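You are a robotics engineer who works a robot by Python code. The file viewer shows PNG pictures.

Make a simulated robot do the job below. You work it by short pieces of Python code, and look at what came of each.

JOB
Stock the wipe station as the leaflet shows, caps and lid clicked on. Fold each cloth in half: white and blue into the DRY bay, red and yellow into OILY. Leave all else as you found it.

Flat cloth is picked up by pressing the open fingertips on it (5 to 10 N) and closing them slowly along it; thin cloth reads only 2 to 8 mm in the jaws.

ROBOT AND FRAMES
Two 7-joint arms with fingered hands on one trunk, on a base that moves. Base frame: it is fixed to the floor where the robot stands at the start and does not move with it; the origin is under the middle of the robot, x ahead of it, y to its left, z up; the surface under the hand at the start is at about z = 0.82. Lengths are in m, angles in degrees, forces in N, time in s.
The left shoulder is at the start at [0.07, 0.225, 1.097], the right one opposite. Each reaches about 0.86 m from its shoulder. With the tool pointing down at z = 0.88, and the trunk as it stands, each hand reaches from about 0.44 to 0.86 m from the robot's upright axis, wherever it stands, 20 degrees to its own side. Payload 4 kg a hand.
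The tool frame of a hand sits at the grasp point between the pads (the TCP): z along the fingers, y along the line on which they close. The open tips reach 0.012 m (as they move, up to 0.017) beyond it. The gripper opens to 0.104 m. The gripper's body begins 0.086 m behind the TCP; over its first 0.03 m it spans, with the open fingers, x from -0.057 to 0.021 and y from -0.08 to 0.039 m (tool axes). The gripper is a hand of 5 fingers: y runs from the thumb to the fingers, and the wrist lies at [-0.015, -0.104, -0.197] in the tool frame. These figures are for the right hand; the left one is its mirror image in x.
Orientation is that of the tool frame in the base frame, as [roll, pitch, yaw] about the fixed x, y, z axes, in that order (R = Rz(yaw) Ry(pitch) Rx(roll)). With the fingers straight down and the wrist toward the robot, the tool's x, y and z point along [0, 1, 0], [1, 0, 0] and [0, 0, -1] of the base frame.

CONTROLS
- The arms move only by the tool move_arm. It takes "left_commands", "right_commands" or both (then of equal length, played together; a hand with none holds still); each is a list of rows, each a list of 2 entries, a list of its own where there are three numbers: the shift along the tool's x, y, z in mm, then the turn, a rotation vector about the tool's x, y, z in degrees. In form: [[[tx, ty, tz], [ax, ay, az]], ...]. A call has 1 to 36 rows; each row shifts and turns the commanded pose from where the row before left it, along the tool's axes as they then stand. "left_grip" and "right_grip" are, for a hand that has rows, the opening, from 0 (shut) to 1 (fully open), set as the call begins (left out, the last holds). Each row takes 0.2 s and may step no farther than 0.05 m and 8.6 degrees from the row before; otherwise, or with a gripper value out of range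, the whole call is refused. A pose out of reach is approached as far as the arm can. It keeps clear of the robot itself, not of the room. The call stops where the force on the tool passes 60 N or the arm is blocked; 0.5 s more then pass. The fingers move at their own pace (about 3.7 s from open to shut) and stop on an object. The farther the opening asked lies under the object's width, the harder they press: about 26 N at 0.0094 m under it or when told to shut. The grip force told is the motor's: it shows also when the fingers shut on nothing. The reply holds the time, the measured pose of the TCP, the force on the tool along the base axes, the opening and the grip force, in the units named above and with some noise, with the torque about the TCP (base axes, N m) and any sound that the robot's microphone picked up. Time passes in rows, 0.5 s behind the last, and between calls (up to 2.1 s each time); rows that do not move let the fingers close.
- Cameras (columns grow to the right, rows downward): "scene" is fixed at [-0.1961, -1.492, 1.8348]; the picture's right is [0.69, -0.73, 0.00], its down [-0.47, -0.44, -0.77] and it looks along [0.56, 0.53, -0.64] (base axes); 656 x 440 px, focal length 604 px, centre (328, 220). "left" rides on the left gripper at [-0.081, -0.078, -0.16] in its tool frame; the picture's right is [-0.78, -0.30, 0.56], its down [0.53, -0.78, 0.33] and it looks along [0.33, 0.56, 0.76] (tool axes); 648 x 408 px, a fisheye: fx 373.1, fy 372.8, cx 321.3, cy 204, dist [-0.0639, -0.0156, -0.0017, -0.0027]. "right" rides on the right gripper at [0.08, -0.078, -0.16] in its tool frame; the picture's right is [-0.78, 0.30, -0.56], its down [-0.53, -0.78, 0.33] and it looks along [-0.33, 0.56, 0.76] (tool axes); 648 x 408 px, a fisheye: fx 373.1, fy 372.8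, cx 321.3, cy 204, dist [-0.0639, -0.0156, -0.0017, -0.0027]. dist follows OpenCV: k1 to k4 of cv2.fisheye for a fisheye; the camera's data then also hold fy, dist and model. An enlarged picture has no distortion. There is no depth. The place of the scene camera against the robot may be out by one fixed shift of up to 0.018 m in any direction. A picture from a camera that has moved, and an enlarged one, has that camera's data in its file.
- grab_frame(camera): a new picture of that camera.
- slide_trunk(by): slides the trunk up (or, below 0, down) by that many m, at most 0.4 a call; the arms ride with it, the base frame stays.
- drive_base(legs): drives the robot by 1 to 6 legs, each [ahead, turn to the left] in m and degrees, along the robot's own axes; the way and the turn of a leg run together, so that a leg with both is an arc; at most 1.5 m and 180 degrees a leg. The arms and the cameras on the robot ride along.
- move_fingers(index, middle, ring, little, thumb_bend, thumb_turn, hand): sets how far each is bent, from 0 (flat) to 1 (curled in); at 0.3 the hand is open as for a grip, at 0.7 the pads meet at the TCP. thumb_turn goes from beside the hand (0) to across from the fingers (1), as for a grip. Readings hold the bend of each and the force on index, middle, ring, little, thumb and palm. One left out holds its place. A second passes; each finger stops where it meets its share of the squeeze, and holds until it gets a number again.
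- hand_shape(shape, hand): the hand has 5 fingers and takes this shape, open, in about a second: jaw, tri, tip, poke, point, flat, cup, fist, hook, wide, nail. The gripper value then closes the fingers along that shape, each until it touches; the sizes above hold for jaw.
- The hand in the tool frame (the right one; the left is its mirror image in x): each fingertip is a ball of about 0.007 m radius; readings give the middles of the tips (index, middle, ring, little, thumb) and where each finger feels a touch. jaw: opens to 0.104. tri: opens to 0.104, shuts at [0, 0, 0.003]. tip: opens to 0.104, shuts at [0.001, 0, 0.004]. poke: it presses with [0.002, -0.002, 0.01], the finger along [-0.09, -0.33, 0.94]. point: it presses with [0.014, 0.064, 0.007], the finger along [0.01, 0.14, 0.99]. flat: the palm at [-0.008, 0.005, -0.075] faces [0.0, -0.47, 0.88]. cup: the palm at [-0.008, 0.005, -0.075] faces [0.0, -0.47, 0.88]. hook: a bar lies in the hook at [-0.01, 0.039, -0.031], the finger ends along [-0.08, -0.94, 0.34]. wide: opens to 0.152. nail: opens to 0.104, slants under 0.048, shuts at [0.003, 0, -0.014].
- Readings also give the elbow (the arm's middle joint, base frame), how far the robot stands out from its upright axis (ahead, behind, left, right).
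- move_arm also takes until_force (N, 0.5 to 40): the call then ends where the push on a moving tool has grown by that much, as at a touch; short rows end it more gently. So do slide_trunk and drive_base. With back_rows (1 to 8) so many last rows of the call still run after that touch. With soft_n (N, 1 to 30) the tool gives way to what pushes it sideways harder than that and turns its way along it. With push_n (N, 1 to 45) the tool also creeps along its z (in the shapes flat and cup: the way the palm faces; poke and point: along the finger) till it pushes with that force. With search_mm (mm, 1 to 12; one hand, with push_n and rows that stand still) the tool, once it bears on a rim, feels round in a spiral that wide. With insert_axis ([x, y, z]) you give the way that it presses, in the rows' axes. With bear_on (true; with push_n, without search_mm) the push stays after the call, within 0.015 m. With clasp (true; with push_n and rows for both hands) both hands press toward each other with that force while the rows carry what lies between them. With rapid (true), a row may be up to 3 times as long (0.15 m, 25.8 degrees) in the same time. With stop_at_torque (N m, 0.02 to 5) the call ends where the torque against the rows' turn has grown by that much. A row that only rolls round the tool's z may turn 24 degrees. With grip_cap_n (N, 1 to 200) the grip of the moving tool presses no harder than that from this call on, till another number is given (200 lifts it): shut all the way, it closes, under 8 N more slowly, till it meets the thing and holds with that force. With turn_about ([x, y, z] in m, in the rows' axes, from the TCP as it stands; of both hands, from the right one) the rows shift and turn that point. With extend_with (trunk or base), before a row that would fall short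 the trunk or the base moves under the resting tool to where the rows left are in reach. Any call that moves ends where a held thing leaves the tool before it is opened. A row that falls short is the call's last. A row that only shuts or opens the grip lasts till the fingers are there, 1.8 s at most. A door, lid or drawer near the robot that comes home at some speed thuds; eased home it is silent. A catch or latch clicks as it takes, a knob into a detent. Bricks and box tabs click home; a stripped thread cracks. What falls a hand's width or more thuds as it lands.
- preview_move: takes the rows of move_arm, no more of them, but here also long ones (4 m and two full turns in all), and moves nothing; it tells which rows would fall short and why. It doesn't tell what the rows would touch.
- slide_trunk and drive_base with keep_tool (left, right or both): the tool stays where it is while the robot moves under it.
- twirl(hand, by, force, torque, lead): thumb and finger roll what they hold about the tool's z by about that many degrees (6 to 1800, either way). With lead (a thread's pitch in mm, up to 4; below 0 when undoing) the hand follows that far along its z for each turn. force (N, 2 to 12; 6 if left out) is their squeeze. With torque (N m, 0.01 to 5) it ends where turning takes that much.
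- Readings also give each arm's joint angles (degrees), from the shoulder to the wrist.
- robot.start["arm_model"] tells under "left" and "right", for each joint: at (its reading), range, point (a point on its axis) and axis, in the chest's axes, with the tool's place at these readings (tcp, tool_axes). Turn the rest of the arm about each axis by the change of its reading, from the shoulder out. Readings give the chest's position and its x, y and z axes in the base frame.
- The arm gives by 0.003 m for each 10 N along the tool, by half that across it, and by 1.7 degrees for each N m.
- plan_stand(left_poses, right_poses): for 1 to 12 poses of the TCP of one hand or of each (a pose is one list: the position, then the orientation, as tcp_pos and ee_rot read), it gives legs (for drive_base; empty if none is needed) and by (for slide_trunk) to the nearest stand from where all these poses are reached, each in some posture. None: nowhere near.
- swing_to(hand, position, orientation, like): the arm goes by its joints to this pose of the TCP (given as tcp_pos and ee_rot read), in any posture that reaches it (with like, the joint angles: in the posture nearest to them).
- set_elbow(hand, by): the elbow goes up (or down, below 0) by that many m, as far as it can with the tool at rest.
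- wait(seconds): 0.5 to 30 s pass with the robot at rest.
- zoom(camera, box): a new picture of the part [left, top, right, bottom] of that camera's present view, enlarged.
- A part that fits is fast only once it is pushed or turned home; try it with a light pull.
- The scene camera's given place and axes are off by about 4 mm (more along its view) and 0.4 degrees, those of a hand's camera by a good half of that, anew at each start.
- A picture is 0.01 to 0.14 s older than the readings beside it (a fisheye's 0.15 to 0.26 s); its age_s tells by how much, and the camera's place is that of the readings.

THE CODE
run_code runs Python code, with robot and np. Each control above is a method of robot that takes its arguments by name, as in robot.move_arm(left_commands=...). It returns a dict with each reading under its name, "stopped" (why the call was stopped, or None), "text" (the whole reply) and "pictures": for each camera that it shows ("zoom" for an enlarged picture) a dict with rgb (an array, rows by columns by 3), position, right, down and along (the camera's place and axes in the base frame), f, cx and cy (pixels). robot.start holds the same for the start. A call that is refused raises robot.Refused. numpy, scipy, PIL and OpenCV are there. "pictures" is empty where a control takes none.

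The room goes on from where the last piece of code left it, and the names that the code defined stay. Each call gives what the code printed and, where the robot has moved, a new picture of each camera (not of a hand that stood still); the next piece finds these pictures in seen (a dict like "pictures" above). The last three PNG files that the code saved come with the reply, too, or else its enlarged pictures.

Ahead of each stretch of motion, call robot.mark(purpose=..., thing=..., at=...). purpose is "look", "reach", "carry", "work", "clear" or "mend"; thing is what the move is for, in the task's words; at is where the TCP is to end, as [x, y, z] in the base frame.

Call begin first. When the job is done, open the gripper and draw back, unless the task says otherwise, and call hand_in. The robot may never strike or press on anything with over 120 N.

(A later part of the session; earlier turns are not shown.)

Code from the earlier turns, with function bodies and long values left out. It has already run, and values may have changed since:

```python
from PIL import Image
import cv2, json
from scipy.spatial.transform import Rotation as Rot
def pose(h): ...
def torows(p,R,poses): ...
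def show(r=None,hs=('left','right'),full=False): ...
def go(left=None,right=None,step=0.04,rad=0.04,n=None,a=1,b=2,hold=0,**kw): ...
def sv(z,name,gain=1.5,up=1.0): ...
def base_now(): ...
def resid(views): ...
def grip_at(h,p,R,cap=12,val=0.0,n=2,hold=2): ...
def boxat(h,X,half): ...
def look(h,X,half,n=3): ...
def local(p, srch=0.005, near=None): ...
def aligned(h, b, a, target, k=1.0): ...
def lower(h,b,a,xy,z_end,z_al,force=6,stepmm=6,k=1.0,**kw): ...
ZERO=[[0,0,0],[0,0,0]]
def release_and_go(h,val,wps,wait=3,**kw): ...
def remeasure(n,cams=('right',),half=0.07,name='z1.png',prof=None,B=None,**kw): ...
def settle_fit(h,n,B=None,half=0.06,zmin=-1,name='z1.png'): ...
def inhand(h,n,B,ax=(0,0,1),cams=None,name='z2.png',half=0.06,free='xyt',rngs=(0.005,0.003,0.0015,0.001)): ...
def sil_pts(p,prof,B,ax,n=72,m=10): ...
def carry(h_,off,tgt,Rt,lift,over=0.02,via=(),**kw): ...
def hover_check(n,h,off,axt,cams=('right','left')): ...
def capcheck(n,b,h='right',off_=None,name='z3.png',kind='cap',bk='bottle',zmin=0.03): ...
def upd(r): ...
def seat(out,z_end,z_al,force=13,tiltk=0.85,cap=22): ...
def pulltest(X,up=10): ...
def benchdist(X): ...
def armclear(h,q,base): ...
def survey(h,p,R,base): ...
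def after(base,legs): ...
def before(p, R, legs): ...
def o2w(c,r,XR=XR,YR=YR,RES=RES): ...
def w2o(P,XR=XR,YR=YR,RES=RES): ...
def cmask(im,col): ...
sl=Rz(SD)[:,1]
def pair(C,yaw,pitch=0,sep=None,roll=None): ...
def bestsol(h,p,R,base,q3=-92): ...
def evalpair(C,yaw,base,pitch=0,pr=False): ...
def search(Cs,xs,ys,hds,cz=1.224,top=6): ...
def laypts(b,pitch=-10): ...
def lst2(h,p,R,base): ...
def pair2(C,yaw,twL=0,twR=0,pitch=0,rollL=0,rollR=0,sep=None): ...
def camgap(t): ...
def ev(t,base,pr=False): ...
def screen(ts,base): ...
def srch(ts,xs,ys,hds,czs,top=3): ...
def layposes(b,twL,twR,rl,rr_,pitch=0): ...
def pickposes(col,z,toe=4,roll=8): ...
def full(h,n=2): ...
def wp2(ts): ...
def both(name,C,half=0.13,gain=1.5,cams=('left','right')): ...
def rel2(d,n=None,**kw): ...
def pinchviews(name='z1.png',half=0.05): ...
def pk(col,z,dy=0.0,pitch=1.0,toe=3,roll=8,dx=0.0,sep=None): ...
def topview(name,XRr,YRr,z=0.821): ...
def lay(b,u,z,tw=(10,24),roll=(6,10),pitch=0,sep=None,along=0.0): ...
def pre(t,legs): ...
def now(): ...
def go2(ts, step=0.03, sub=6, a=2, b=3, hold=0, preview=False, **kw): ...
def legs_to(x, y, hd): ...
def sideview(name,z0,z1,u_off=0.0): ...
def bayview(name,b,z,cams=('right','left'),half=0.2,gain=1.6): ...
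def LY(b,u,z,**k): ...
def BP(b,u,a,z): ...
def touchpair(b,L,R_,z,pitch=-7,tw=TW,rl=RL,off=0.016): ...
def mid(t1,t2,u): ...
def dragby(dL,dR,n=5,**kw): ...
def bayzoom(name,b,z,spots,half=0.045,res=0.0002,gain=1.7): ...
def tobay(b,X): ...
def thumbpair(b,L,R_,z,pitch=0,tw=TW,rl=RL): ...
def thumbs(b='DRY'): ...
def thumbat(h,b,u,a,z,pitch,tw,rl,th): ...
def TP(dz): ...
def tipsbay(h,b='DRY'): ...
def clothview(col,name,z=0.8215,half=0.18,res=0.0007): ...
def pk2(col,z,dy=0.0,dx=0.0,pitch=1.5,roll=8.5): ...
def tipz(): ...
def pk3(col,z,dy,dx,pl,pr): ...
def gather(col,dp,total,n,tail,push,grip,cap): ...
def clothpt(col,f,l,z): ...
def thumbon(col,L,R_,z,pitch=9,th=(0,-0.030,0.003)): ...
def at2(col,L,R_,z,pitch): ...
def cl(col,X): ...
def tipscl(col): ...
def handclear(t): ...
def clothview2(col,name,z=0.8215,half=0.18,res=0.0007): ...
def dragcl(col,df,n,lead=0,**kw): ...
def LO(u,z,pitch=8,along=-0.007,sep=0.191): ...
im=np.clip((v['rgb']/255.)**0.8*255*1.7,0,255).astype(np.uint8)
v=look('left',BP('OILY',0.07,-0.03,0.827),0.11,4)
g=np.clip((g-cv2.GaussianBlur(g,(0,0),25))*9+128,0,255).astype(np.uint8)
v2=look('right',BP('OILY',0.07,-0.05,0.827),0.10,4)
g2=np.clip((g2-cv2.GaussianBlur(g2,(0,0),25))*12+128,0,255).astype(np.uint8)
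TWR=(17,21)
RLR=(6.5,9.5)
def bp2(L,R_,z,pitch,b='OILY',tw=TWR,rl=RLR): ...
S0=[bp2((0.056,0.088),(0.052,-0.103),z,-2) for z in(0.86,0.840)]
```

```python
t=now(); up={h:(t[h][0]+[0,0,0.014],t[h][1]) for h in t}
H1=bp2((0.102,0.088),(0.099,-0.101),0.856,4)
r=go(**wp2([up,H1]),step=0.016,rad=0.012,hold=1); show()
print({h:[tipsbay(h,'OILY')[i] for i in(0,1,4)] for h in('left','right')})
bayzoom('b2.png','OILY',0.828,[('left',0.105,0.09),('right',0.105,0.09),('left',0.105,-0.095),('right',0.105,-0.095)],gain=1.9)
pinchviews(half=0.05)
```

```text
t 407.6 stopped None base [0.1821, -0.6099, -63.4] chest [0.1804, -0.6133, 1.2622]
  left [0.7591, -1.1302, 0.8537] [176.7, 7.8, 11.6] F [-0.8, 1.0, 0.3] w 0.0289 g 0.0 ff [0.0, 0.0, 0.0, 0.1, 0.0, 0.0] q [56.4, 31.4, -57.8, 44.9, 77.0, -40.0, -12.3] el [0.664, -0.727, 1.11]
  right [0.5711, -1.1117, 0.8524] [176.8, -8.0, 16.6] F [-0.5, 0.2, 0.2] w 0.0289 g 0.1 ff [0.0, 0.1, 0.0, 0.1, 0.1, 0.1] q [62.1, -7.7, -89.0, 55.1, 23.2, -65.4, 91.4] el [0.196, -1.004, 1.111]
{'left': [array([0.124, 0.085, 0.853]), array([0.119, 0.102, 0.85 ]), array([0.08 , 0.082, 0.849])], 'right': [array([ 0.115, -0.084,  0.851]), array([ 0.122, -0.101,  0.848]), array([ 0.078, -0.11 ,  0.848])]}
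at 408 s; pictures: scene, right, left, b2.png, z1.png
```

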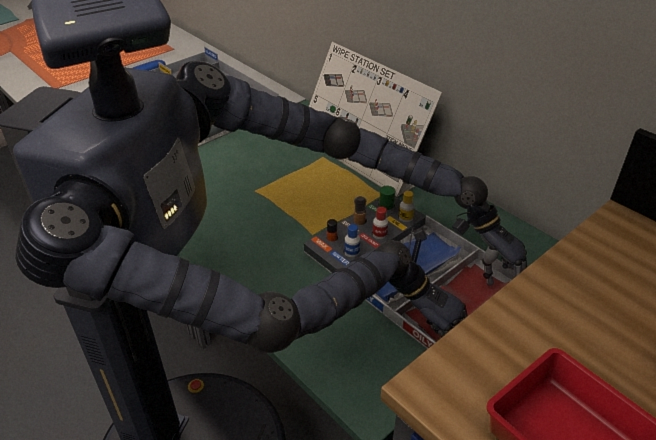

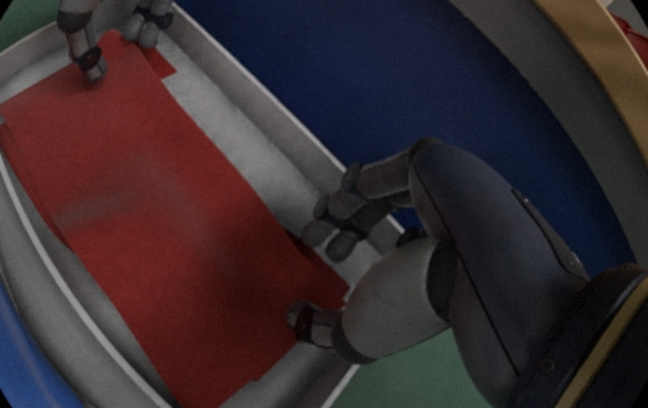

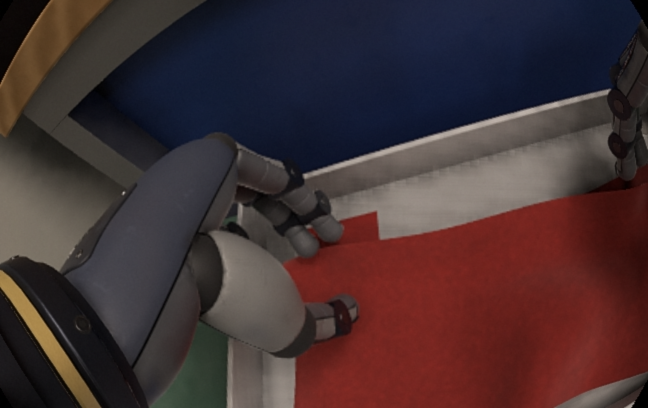

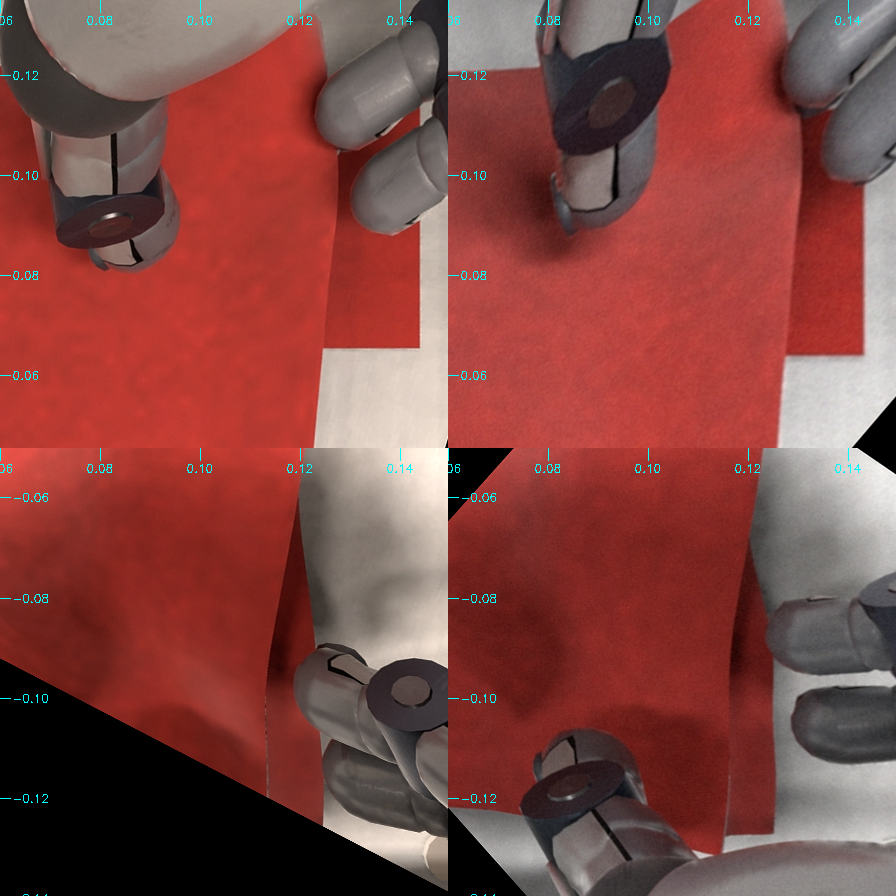

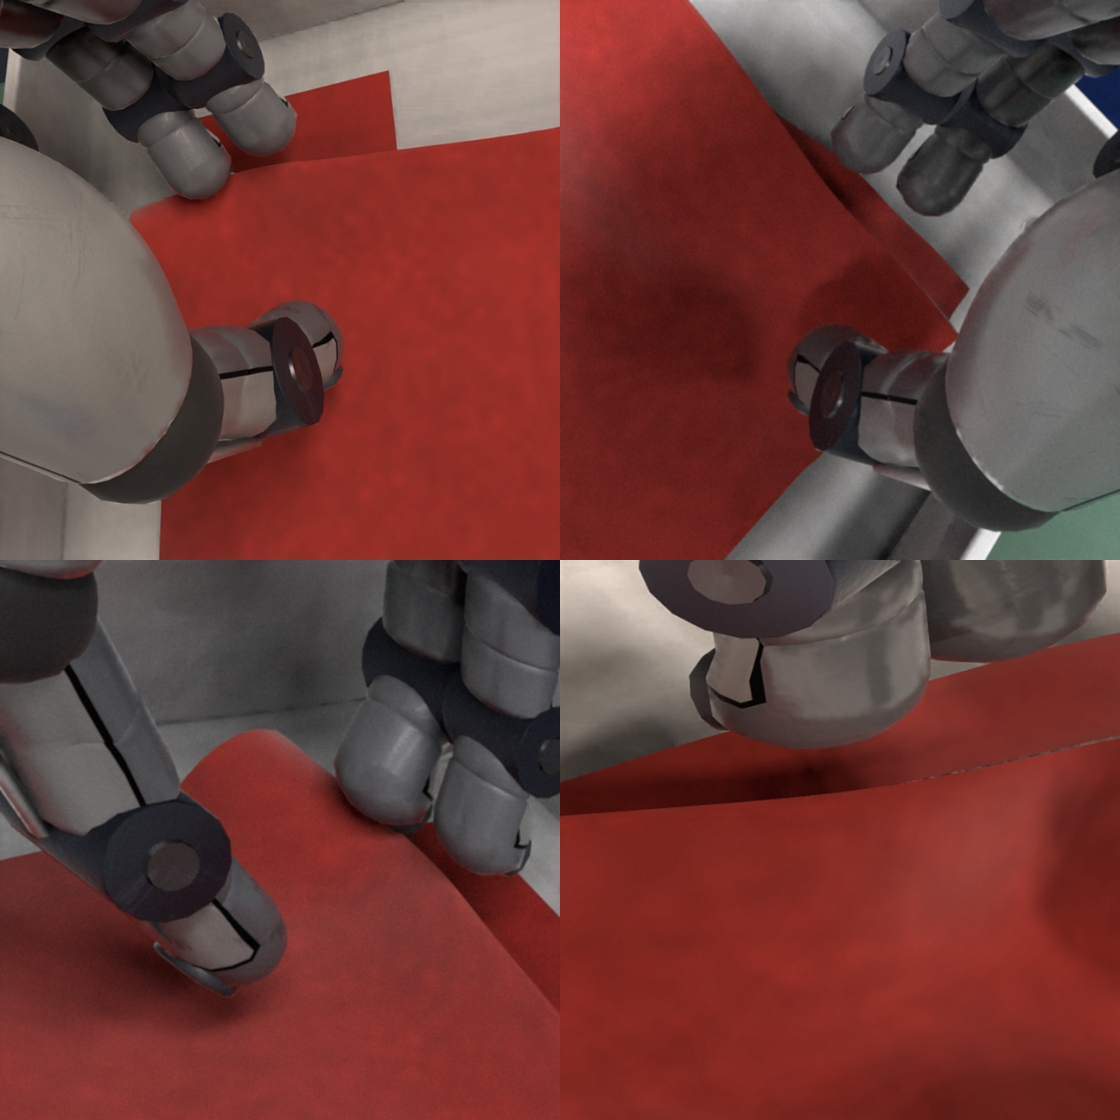

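```python
H2=bp2((0.1075,0.088),(0.1015,-0.099),0.855,4.5); H3=bp2((0.1075,0.088),(0.1015,-0.099),0.8415,4.5)
r=go(**wp2([H2,H3]),n=4,rad=0.004)
r=upd(robot.move_arm(left_commands=[ZERO]*7,right_commands=[ZERO]*7,push_n=6.5)); show(); print(tipz())
print({h:[tipsbay(h,'OILY')[i] for i in(0,1,4)] for h in('left','right')})
pinchviews(half=0.045)
```

```text
t 410.4 stopped None base [0.1821, -0.6099, -63.4] chest [0.1793, -0.6122, 1.2622]
  left [0.7581, -1.1361, 0.8388] [175.7, 7.8, 11.6] F [0.9, 0.3, 5.6] w 0.0293 g 0.0 ff [0.1, 0.0, 0.0, 0.0, 0.1, 0.1] q [55.9, 28.4, -56.4, 39.7, 78.8, -37.9, -17.2] el [0.653, -0.738, 1.104]
  right [0.5731, -1.1136, 0.8394] [175.9, -8.0, 16.9] F [-2.5, 0.5, 6.0] w 0.0293 g 0.2 ff [0.0, 0.0, 0.1, 0.0, 0.0, 0.0] q [60.8, -9.1, -89.5, 51.5, 21.5, -62.9, 91.7] el [0.201, -0.996, 1.105]
{'left': array([0.8384, 0.8351, 0.8333]), 'right': array([0.8388, 0.8355, 0.8347])}
{'left': [array([0.13 , 0.085, 0.838]), array([0.125, 0.102, 0.835]), array([0.086, 0.081, 0.833])], 'right': [array([ 0.117, -0.082,  0.839]), array([ 0.124, -0.099,  0.835]), array([ 0.081, -0.106,  0.835])]}
at 410 s; pictures: scene, right, left, z1.png
```

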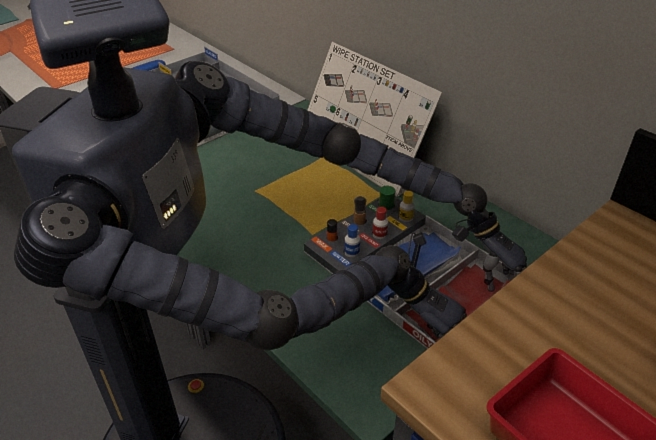

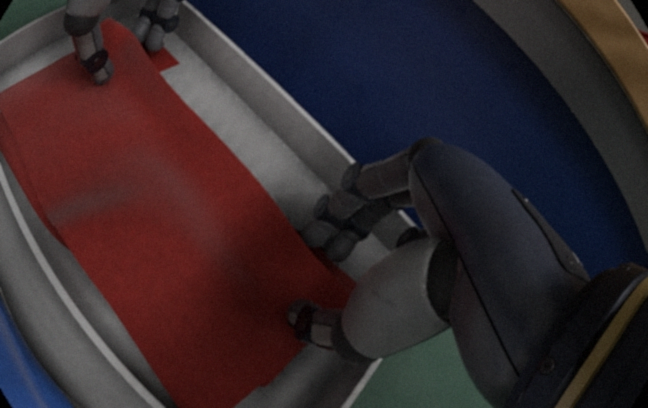

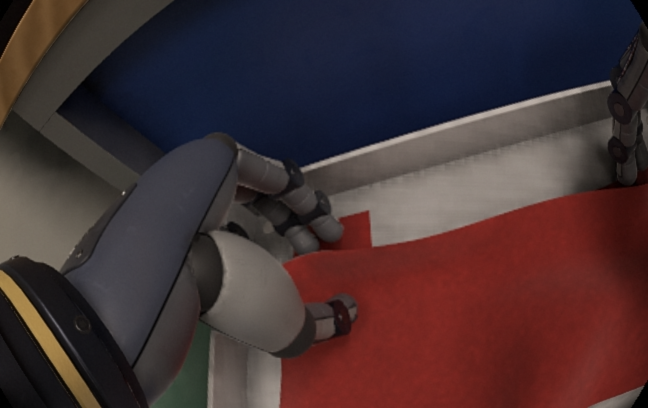

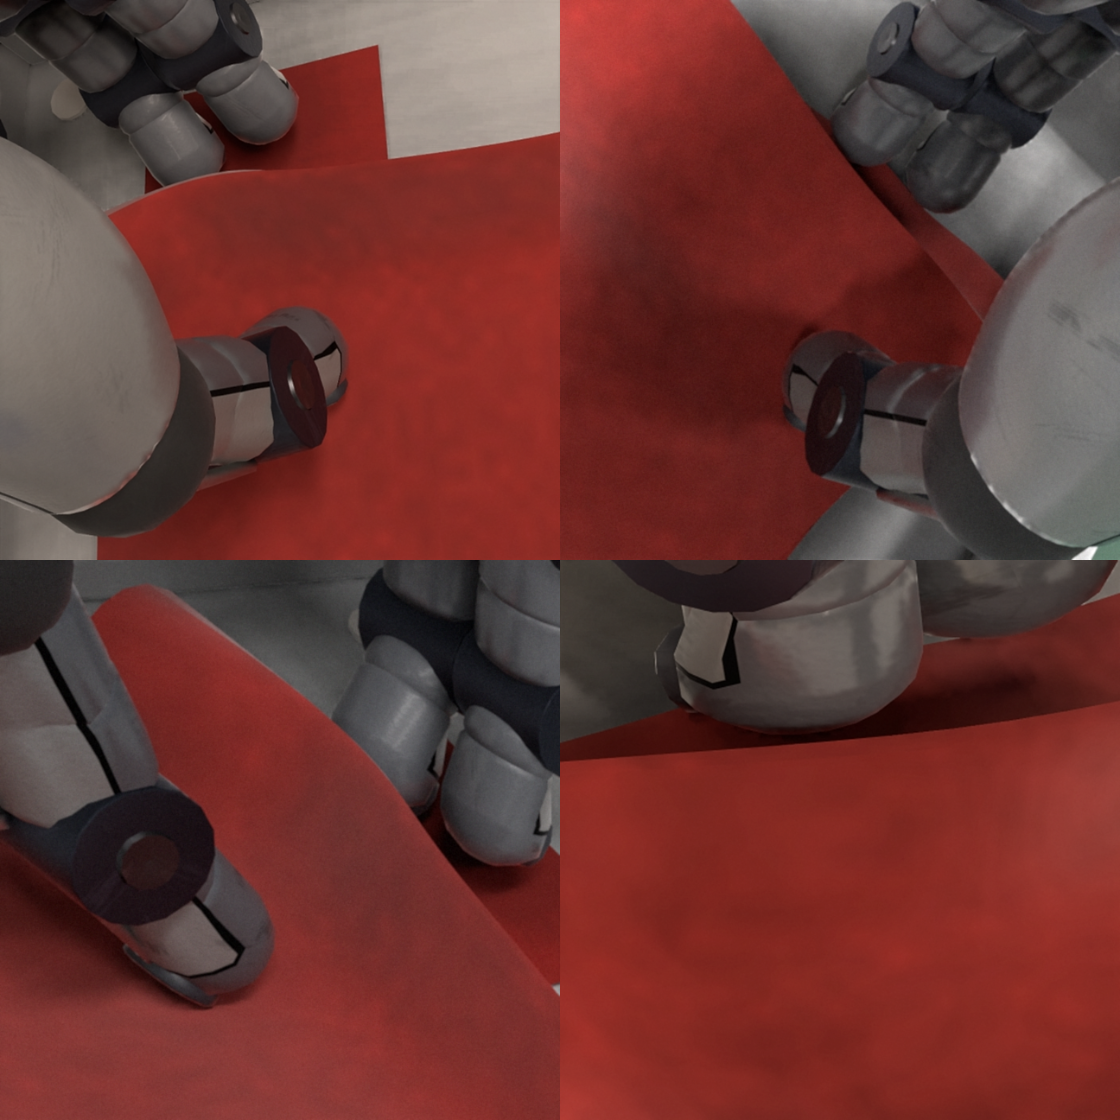

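```python
c={}
for h,dp in(('left',1.5),('right',2.4)):
    p,R=pose(h); R2=R@Rot.from_rotvec([dp,0,0],degrees=True).as_matrix()
    c[h+'_commands']=torows(p,R,[(p,R2)])+[ZERO]*2
r=upd(robot.move_arm(**c,push_n=6.5)); print(tipz())
c={}
for h in('left','right'):
    p,R=pose(h); c[h+'_commands']=torows(p,R,[(p-sl*0.004*i/4,R) for i in range(1,5)])+[ZERO]*4
r=upd(robot.move_arm(**c,push_n=6,left_grip=0.0,right_grip=0.0,grip_cap_n=13)); show(full=True); print(tipz())
pinchviews(half=0.04)
```

```text
{'left': array([0.8375, 0.8343, 0.8334]), 'right': array([0.8372, 0.8338, 0.8347])}
t 413.4 stopped None base [0.1821, -0.6099, -63.4] chest [0.179, -0.6122, 1.2622]
  left [0.7562, -1.1413, 0.8388] [176.8, 7.7, 11.7] F [-1.5, -1.2, 7.0] w 0.0 g 12.7 ff [0.0, 0.9, 0.0, 0.0, 0.0, 0.0] q [57.2, 26.6, -56.5, 36.6, 78.8, -38.9, -18.1] el [0.648, -0.749, 1.107]
   tips [[-0.0086, -0.001, 0.0029], [0.0113, 0.0019, 0.005], [0.0255, -0.007, -0.0599], [0.0364, -0.0072, -0.0651], [0.0023, -0.0102, 0.0046]] bend [0.71, 0.71, 0.98, 0.99, 0.7, 1.0] T [0.44, -0.06, -0.11]
  right [0.5731, -1.1169, 0.8391] [178.0, -8.1, 17.1] F [-1.1, 0.3, 5.6] w 0.0 g 12.9 ff [0.0, 0.0, 0.0, 0.1, 0.0, 0.0] q [61.1, -9.3, -88.1, 49.7, 24.1, -61.8, 88.6] el [0.202, -0.996, 1.107]
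   tips [[0.0085, 0.0043, 0.004], [-0.0063, 0.0034, 0.005], [-0.026, -0.0062, -0.0587], [-0.0363, -0.0083, -0.0649], [0.0007, -0.0113, 0.0036]] bend [0.7, 0.7, 0.97, 0.99, 0.7, 1.0] T [0.36, -0.19, -0.16]
{'left': array([0.837 , 0.8324, 0.8334]), 'right': array([0.8365, 0.8334, 0.8352])}
at 414 s; pictures: scene, right, left, z1.png
```

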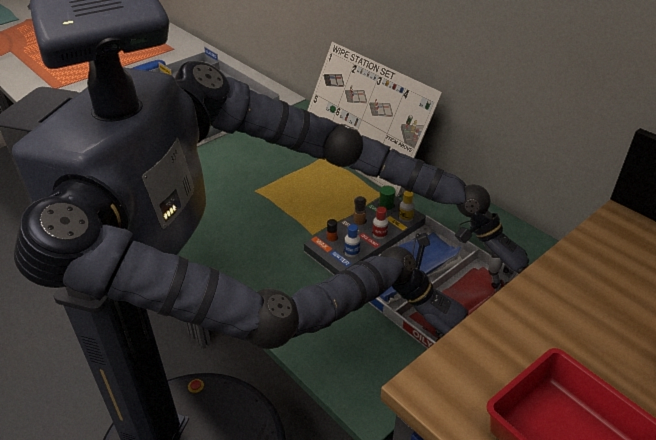

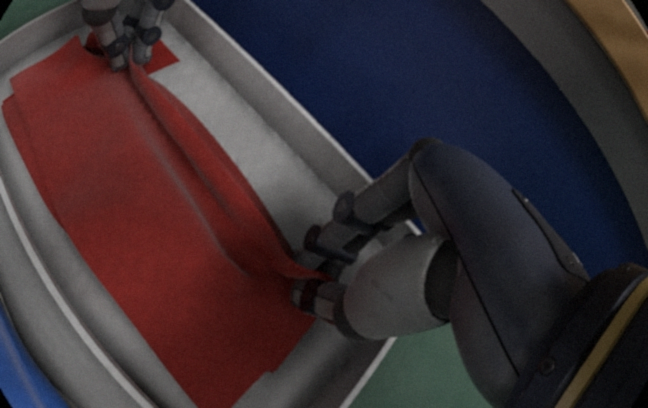

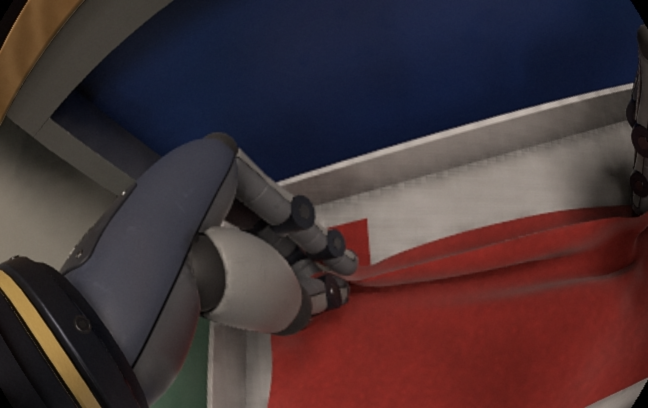

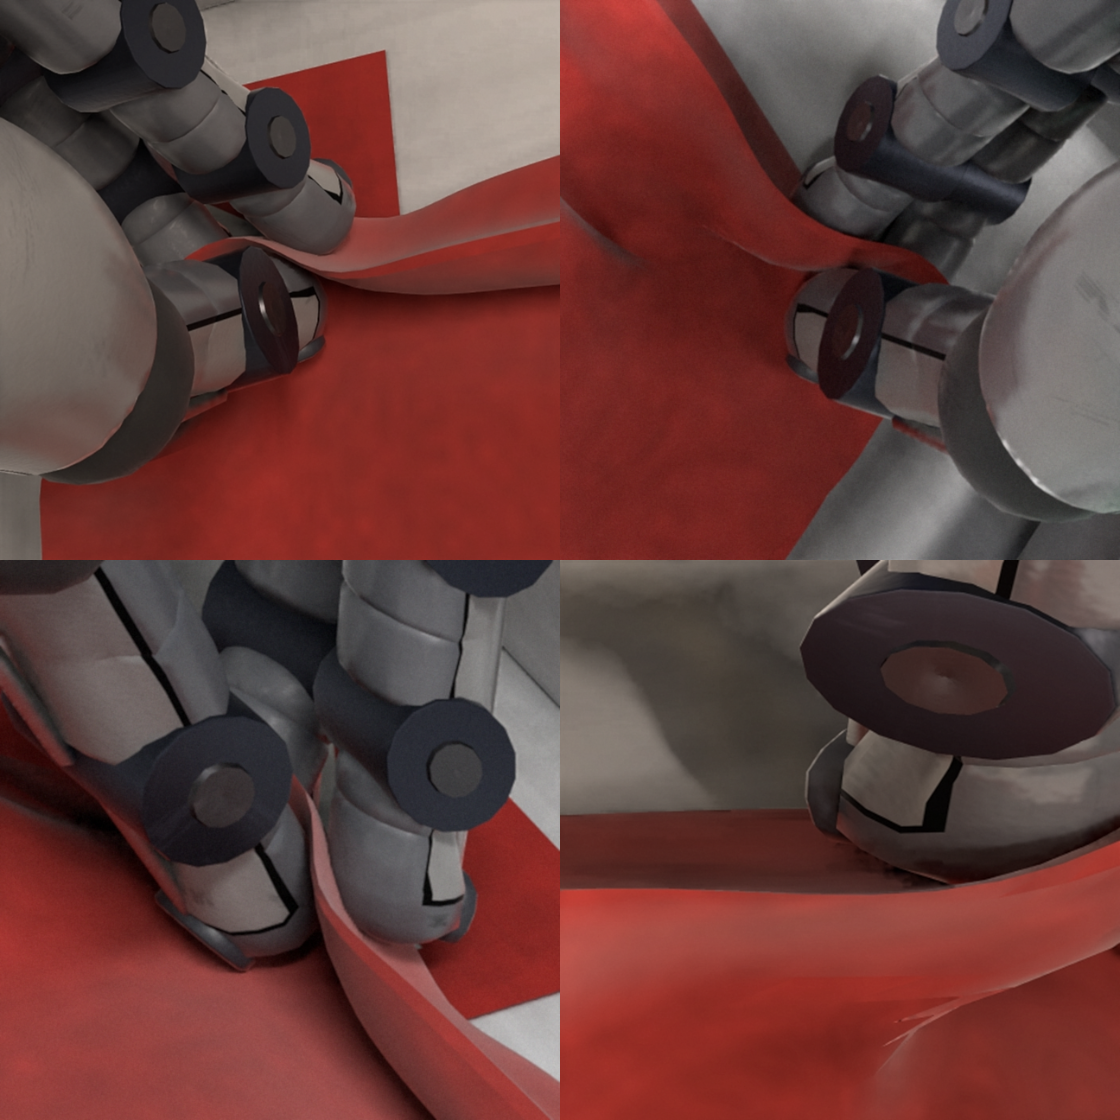

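```python
sepn=np.linalg.norm(pose('left')[0]-pose('right')[0]); print(sepn,{h:tobay('OILY',pose(h)[0]) for h in('left','right')})
def LR(u,z,pitch=4,along=-0.005): return lay('OILY',u,z,TWR,RLR,pitch=pitch,sep=0.185,along=along)
ts=[LR(0.10,0.875,3),LR(0.07,0.93),LR(0.045,0.985)]
assert go2(ts+[LR(-0.012,0.96)],preview=True)
r=go2(ts,step=0.014,hold=1); show()
sideview('z1.png',0.82,1.01)
sv(look('scene',BP('OILY',0.045,-0.06,0.91),0.10,3),'z2.png',2.2,1.4)
```

```text
0.18471886747162558 {'left': array([0.113, 0.086, 0.839]), 'right': array([ 0.104, -0.098,  0.839])}
10 rows every row is in reach
t 417.4 stopped None base [0.1821, -0.6099, -63.4] chest [0.1804, -0.6133, 1.2609]
  left [0.7645, -1.074, 0.9826] [176.3, 7.8, 11.7] F [-1.3, 0.4, 0.9] w 0.0 g 6.0 ff [0.0, 0.1, 0.0, 0.0, 0.1, 0.0] q [59.6, 49.8, -56.3, 74.6, 73.4, -52.5, 5.1] el [0.718, -0.647, 1.156]
  right [0.5794, -1.0596, 0.9812] [176.1, -7.8, 16.7] F [1.0, -1.4, 1.1] w 0.0 g 5.9 ff [0.0, 0.0, 0.0, 0.0, 0.0, 0.0] q [73.3, -7.1, -86.2, 73.5, 31.3, -84.6, 94.4] el [0.204, -1.028, 1.169]
at 418 s; pictures: scene, right, left, z1.png, z2.png
```

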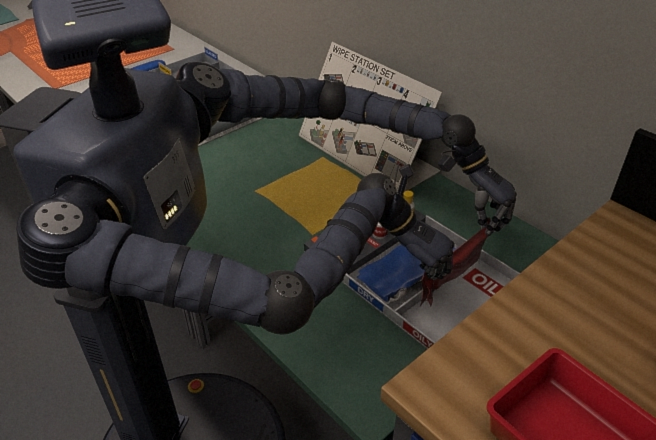

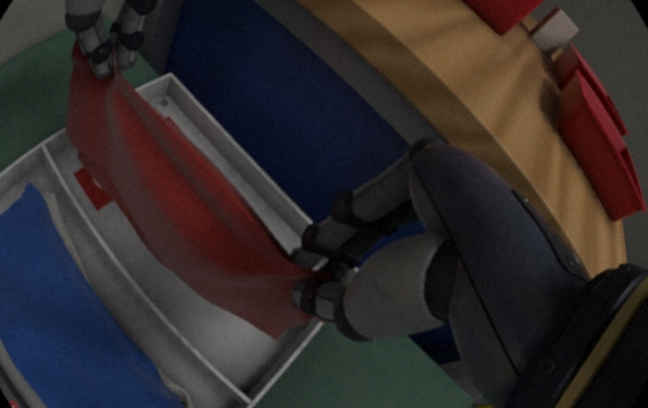

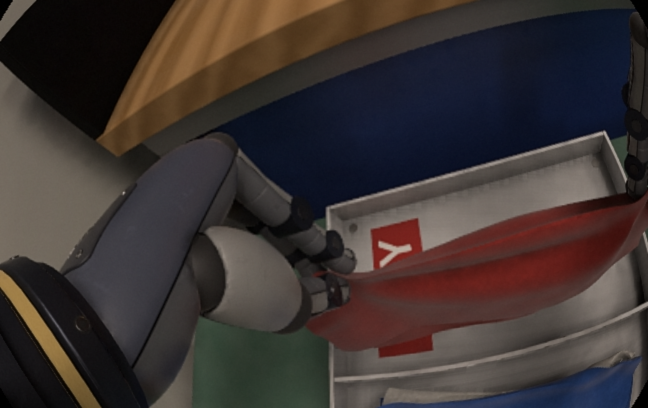

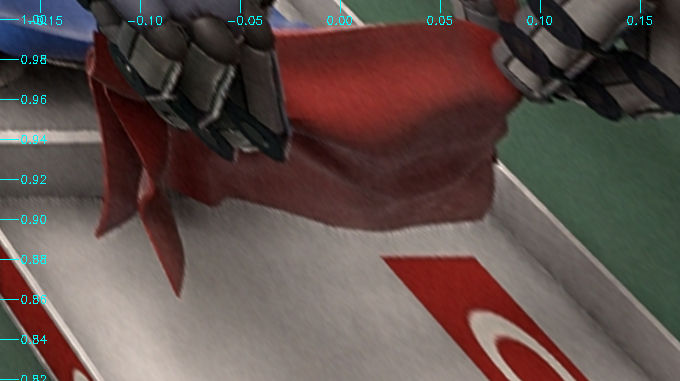

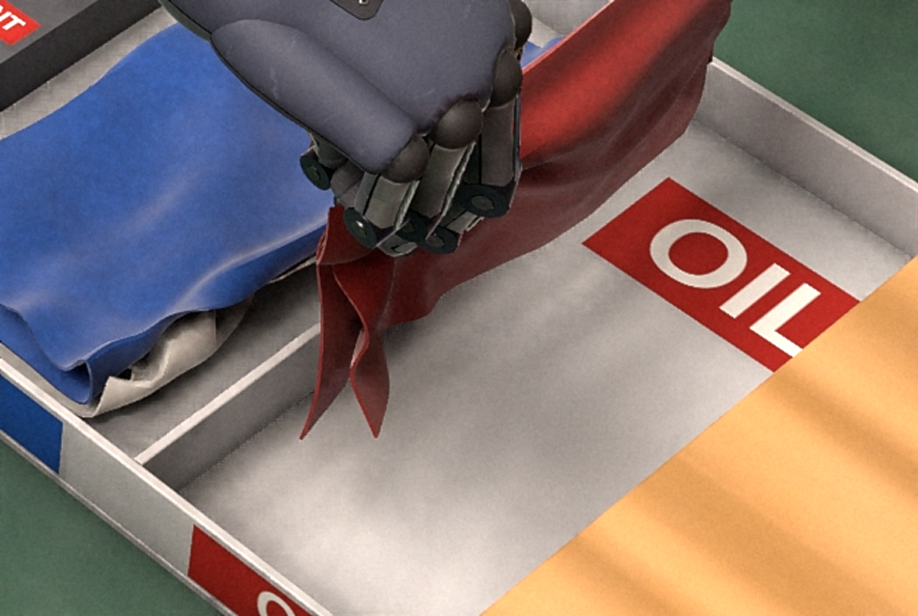

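```python
robot.mark(purpose='carry',thing='red cloth',at=[float(x) for x in LR(0.118,0.848)['left'][0]])
ts=[LR(-0.032,0.985),LR(-0.036,0.938)]
assert go2(ts+[LR(0.125,0.866,8)],preview=True)
r=go2(ts,step=0.018,hold=1); show()
sv(look('scene',BP('OILY',-0.02,-0.04,0.87),0.11,3),'z1.png',2.2,1.4)
ts=[LR(0.02,0.926),LR(0.06,0.908,5)]
r=go2(ts,step=0.014,hold=1); show()
sv(look('scene',BP('OILY',0.03,-0.06,0.86),0.10,3),'z2.png',2.2,1.4)
bayview('z3.png','OILY',0.845,cams=('right','left'))
```

```text
13 rows every row is in reach
t 420.9 stopped None base [0.1821, -0.6099, -63.4] chest [0.1805, -0.6133, 1.2611]
  left [0.7708, -0.9936, 0.937] [176.3, 7.8, 11.7] F [0.0, -1.2, 1.1] w 0.0 g 5.5 ff [0.0, 0.0, 0.0, 0.1, 0.0, 0.0] q [47.5, 61.9, -54.6, 85.9, 76.4, -44.2, 4.6] el [0.726, -0.568, 1.155]
  right [0.5862, -0.9774, 0.9383] [176.3, -8.3, 16.7] F [-1.2, 0.2, 1.6] w 0.0 g 6.1 ff [0.1, 0.0, 0.0, 0.0, 0.0, 0.1] q [67.3, -13.1, -90.9, 75.8, 26.1, -88.8, 103.1] el [0.225, -0.996, 1.139]
t 423.7 stopped None base [0.1821, -0.6099, -63.4] chest [0.1805, -0.6133, 1.2606]
  left [0.762, -1.089, 0.9078] [175.1, 7.8, 11.4] F [-1.2, 1.4, 1.5] w 0.0 g 6.3 ff [0.1, 0.0, 0.0, 0.0, 0.0, 0.0] q [54.5, 44.5, -57.6, 66.3, 73.2, -43.2, -0.1] el [0.701, -0.663, 1.126]
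  right [0.5771, -1.0734, 0.9082] [175.3, -7.6, 16.9] F [0.4, -0.5, 1.1] w 0.0 g 6.2 ff [0.0, 0.0, 0.0, 0.1, 0.1, 0.0] q [67.6, -7.4, -91.0, 66.9, 26.2, -76.3, 96.3] el [0.2, -1.017, 1.136]
at 427 s; pictures: scene, right, left, z1.png, z2.png, z3.png
```

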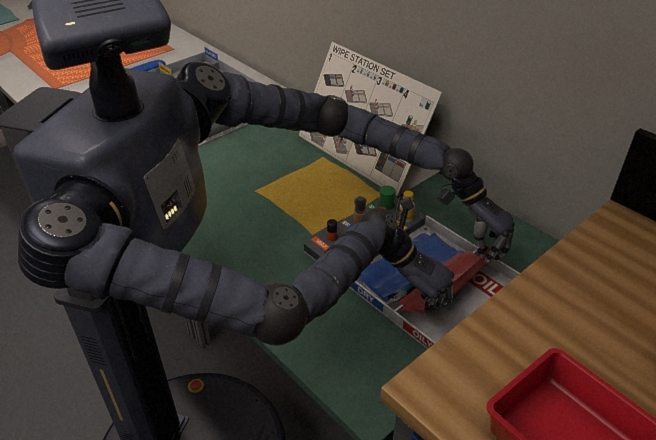

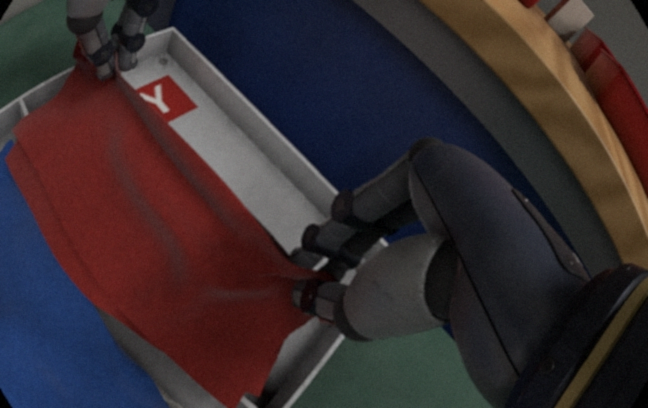

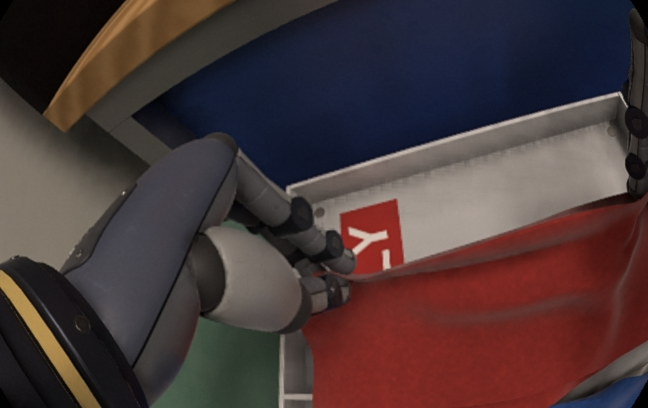

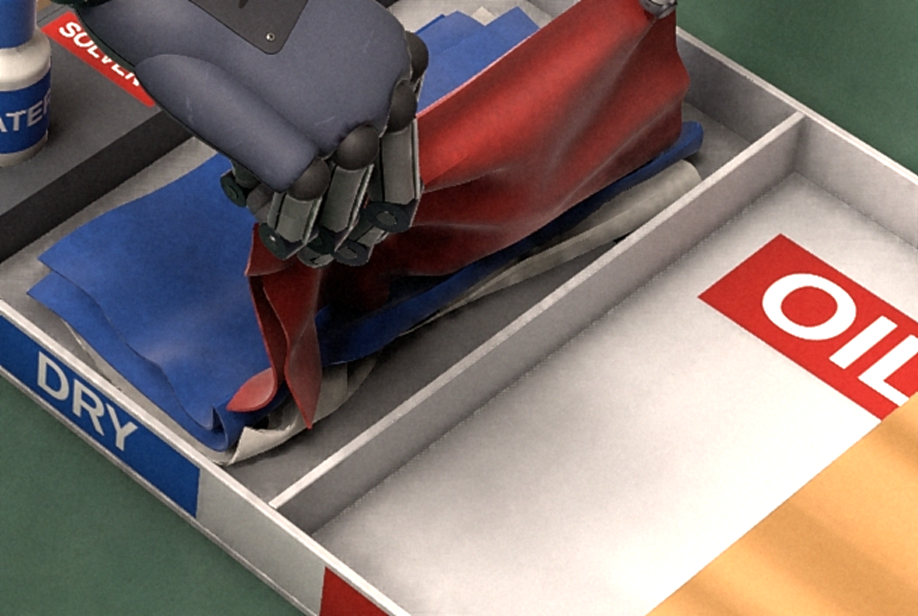

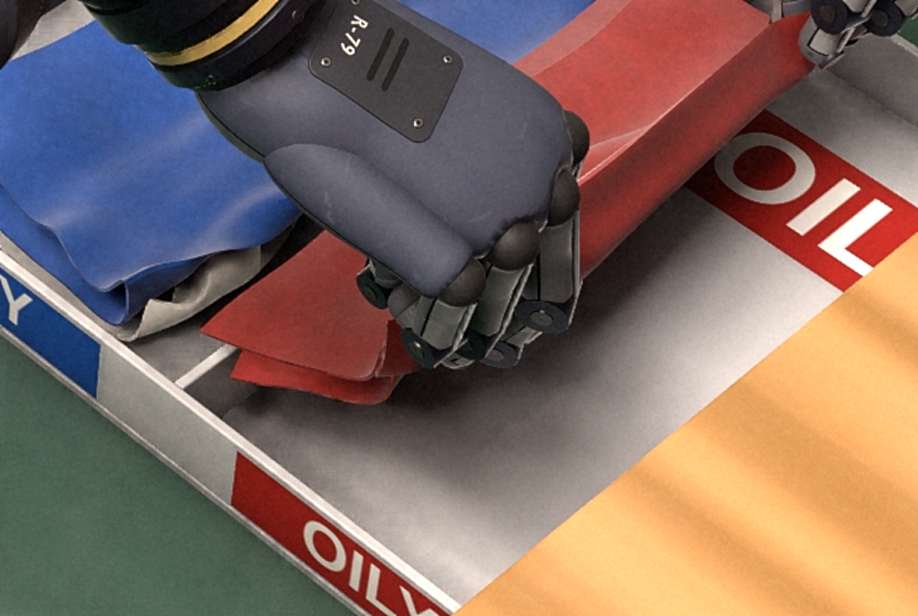

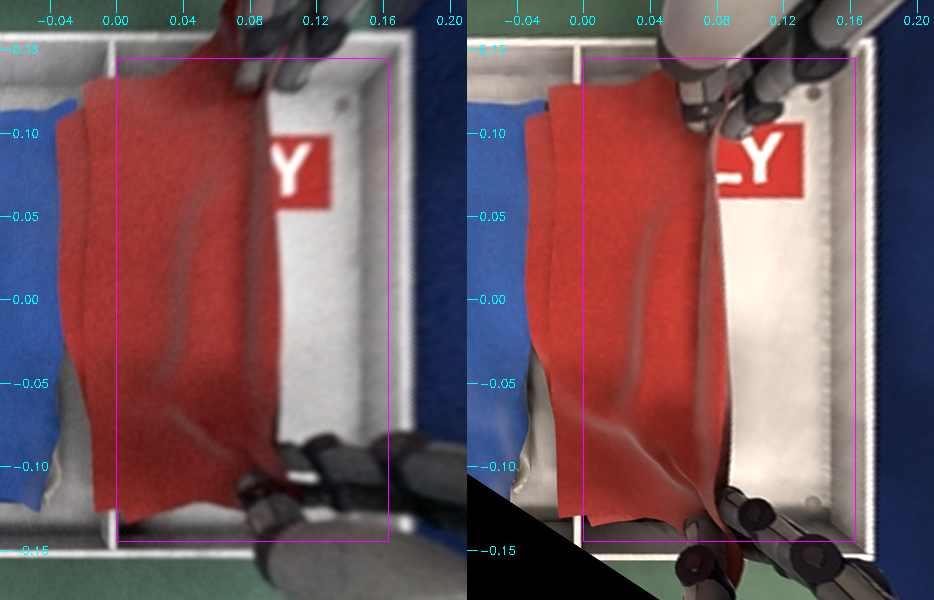

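```python
ts=[LR(0.09,0.885,6),LR(0.115,0.866,8),LR(0.131,0.862,8)]
r=go2(ts,step=0.012,hold=1); show()
bayview('z3.png','OILY',0.83,cams=('right','left'))
sv(look('scene',BP('OILY',0.04,-0.05,0.84),0.10,3),'z2.png',2.2,1.4)
```

```text
t 429.7 stopped None base [0.1821, -0.6099, -63.4] chest [0.1804, -0.6133, 1.2614]
  left [0.7563, -1.159, 0.8622] [172.5, 8.5, 11.4] F [-1.6, 0.3, 0.0] w 0.0 g 5.3 ff [0.0, 0.0, 0.0, 0.1, 0.0, 0.0] q [57.5, 27.5, -55.2, 39.7, 78.5, -37.0, -16.8] el [0.652, -0.746, 1.11]
  right [0.5715, -1.1438, 0.862] [172.6, -6.5, 17.3] F [0.1, 0.6, 0.7] w 0.0 g 5.9 ff [0.1, 0.1, 0.1, 0.1, 0.0, 0.1] q [65.3, -8.1, -93.1, 51.6, 23.9, -62.7, 92.3] el [0.201, -1.01, 1.125]
at 430 s; pictures: scene, right, left, z3.png, z2.png
```

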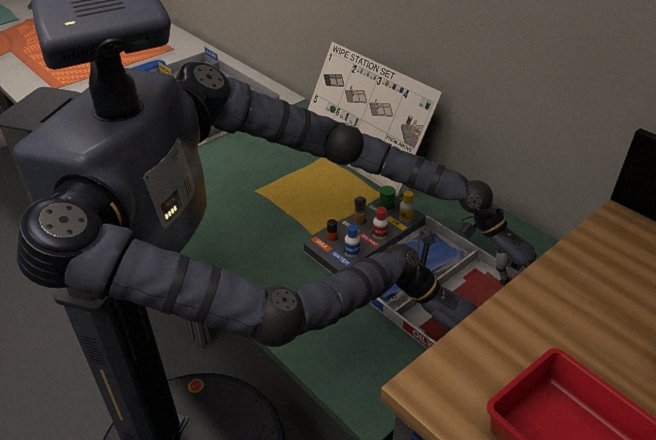

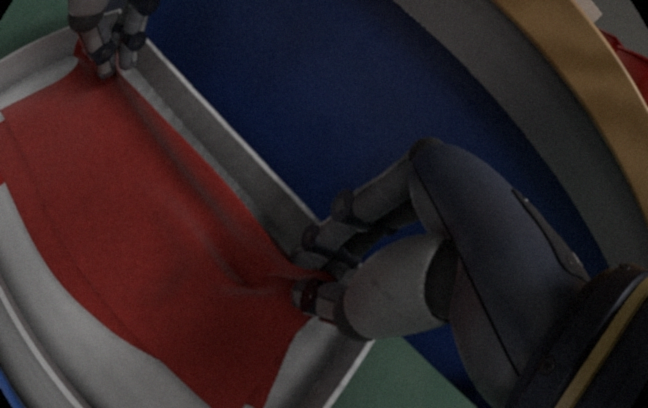

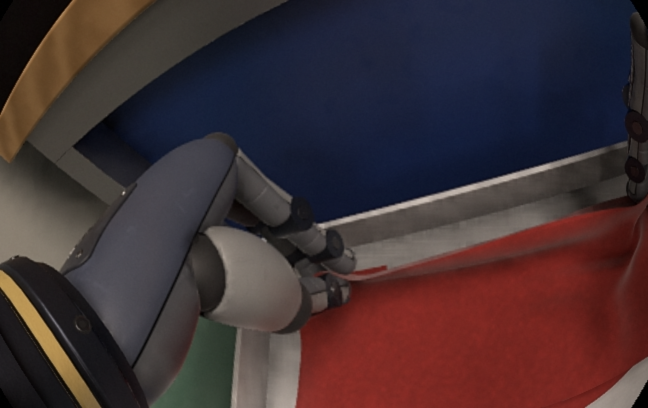

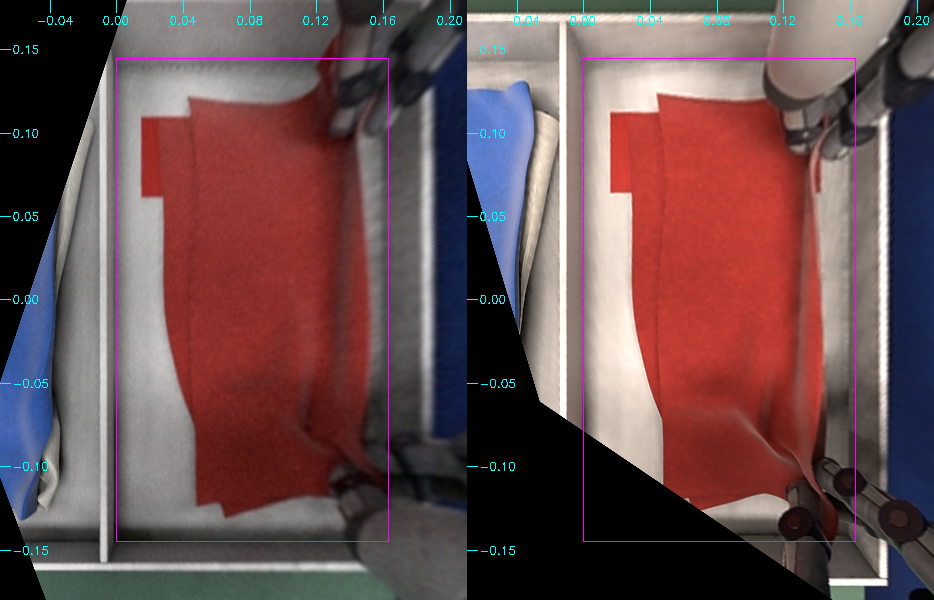

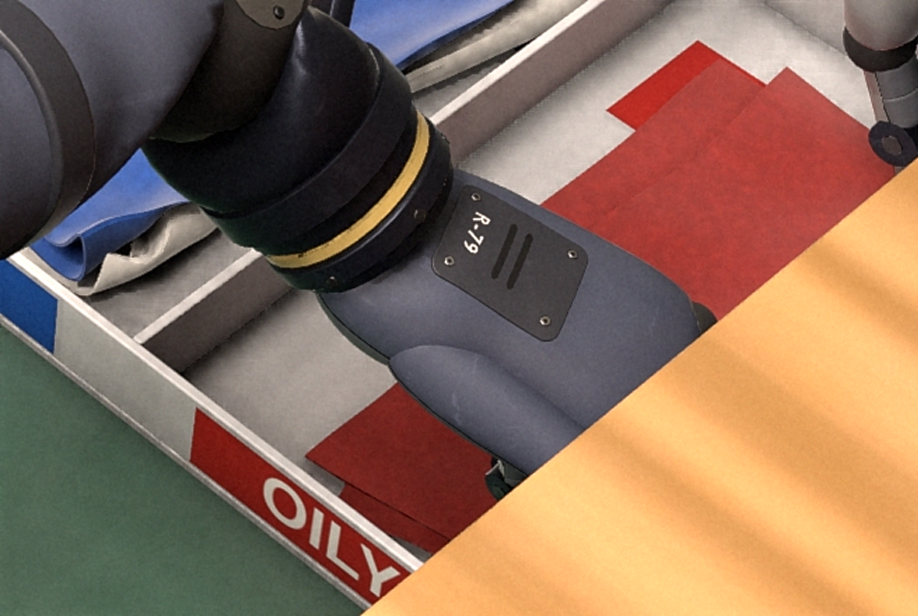

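```python
r=go2([LR(0.127,0.851,8),LR(0.119,0.847,8)],step=0.008); show()
robot.mark(purpose='clear',thing='red cloth',at=[float(x) for x in LR(0.10,0.90)['left'][0]])
r=upd(robot.move_arm(left_commands=[ZERO]*2,right_commands=[ZERO]*2,left_grip=0.19,right_grip=0.19)); show()
r=go2([LR(0.119,0.875,8),LR(0.09,0.90,5)],step=0.02,hold=1); show()
bayview('z2.png','OILY',0.828,cams=('right','left'))
pinchviews(half=0.075)
```

```text
t 430.7 stopped None base [0.1821, -0.6099, -63.4] chest [0.1802, -0.6131, 1.2614]
  left [0.7567, -1.1479, 0.8478] [172.2, 9.0, 10.9] F [-1.6, 1.2, 3.4] w 0.0 g 5.6 ff [0.0, 0.1, 0.1, 0.1, 0.1, 0.0] q [55.1, 28.4, -53.9, 40.5, 80.1, -36.0, -19.5] el [0.652, -0.736, 1.101]
  right [0.5726, -1.1322, 0.847] [172.5, -6.5, 17.1] F [-0.2, -1.4, 2.7] w 0.0 g 6.2 ff [0.0, 0.1, 0.0, 0.0, 0.0, 0.1] q [63.6, -9.2, -93.8, 50.6, 22.1, -62.4, 93.9] el [0.204, -1.002, 1.117]
t 432.1 stopped None base [0.1821, -0.6099, -63.4] chest [0.1804, -0.6134, 1.2614]
  left [0.7571, -1.1479, 0.8471] [172.2, 8.9, 10.9] F [-1.1, 1.4, 2.7] w 0.0207 g 0.0 ff [0.0, 0.0, 0.0, 0.0, 0.0, 0.0] q [55.1, 28.3, -53.8, 40.3, 80.2, -36.0, -19.7] el [0.652, -0.737, 1.101]
  right [0.5727, -1.1323, 0.8468] [172.6, -6.4, 17.2] F [-0.6, -1.2, 2.4] w 0.0195 g 0.1 ff [0.0, 0.1, 0.0, 0.1, 0.0, 0.0] q [63.6, -9.2, -93.8, 50.7, 22.1, -62.4, 93.8] el [0.204, -1.002, 1.117]
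t 433.5 stopped None base [0.1821, -0.6099, -63.4] chest [0.1804, -0.6131, 1.2611]
  left [0.7599, -1.1184, 0.8993] [175.0, 8.0, 11.6] F [1.1, 0.6, 1.1] w 0.0207 g 0.1 ff [0.1, 0.0, 0.0, 0.0, 0.1, 0.0] q [57.0, 38.5, -58.6, 57.7, 74.0, -42.4, -3.4] el [0.688, -0.696, 1.124]
  right [0.5752, -1.1031, 0.9] [175.0, -7.8, 16.5] F [-0.3, -1.5, 0.8] w 0.0195 g 0.1 ff [0.0, 0.1, 0.0, 0.1, 0.0, 0.0] q [67.7, -6.7, -91.1, 62.5, 26.7, -71.8, 94.4] el [0.197, -1.02, 1.137]
at 434 s; pictures: scene, right, left, z2.png, z1.png
```

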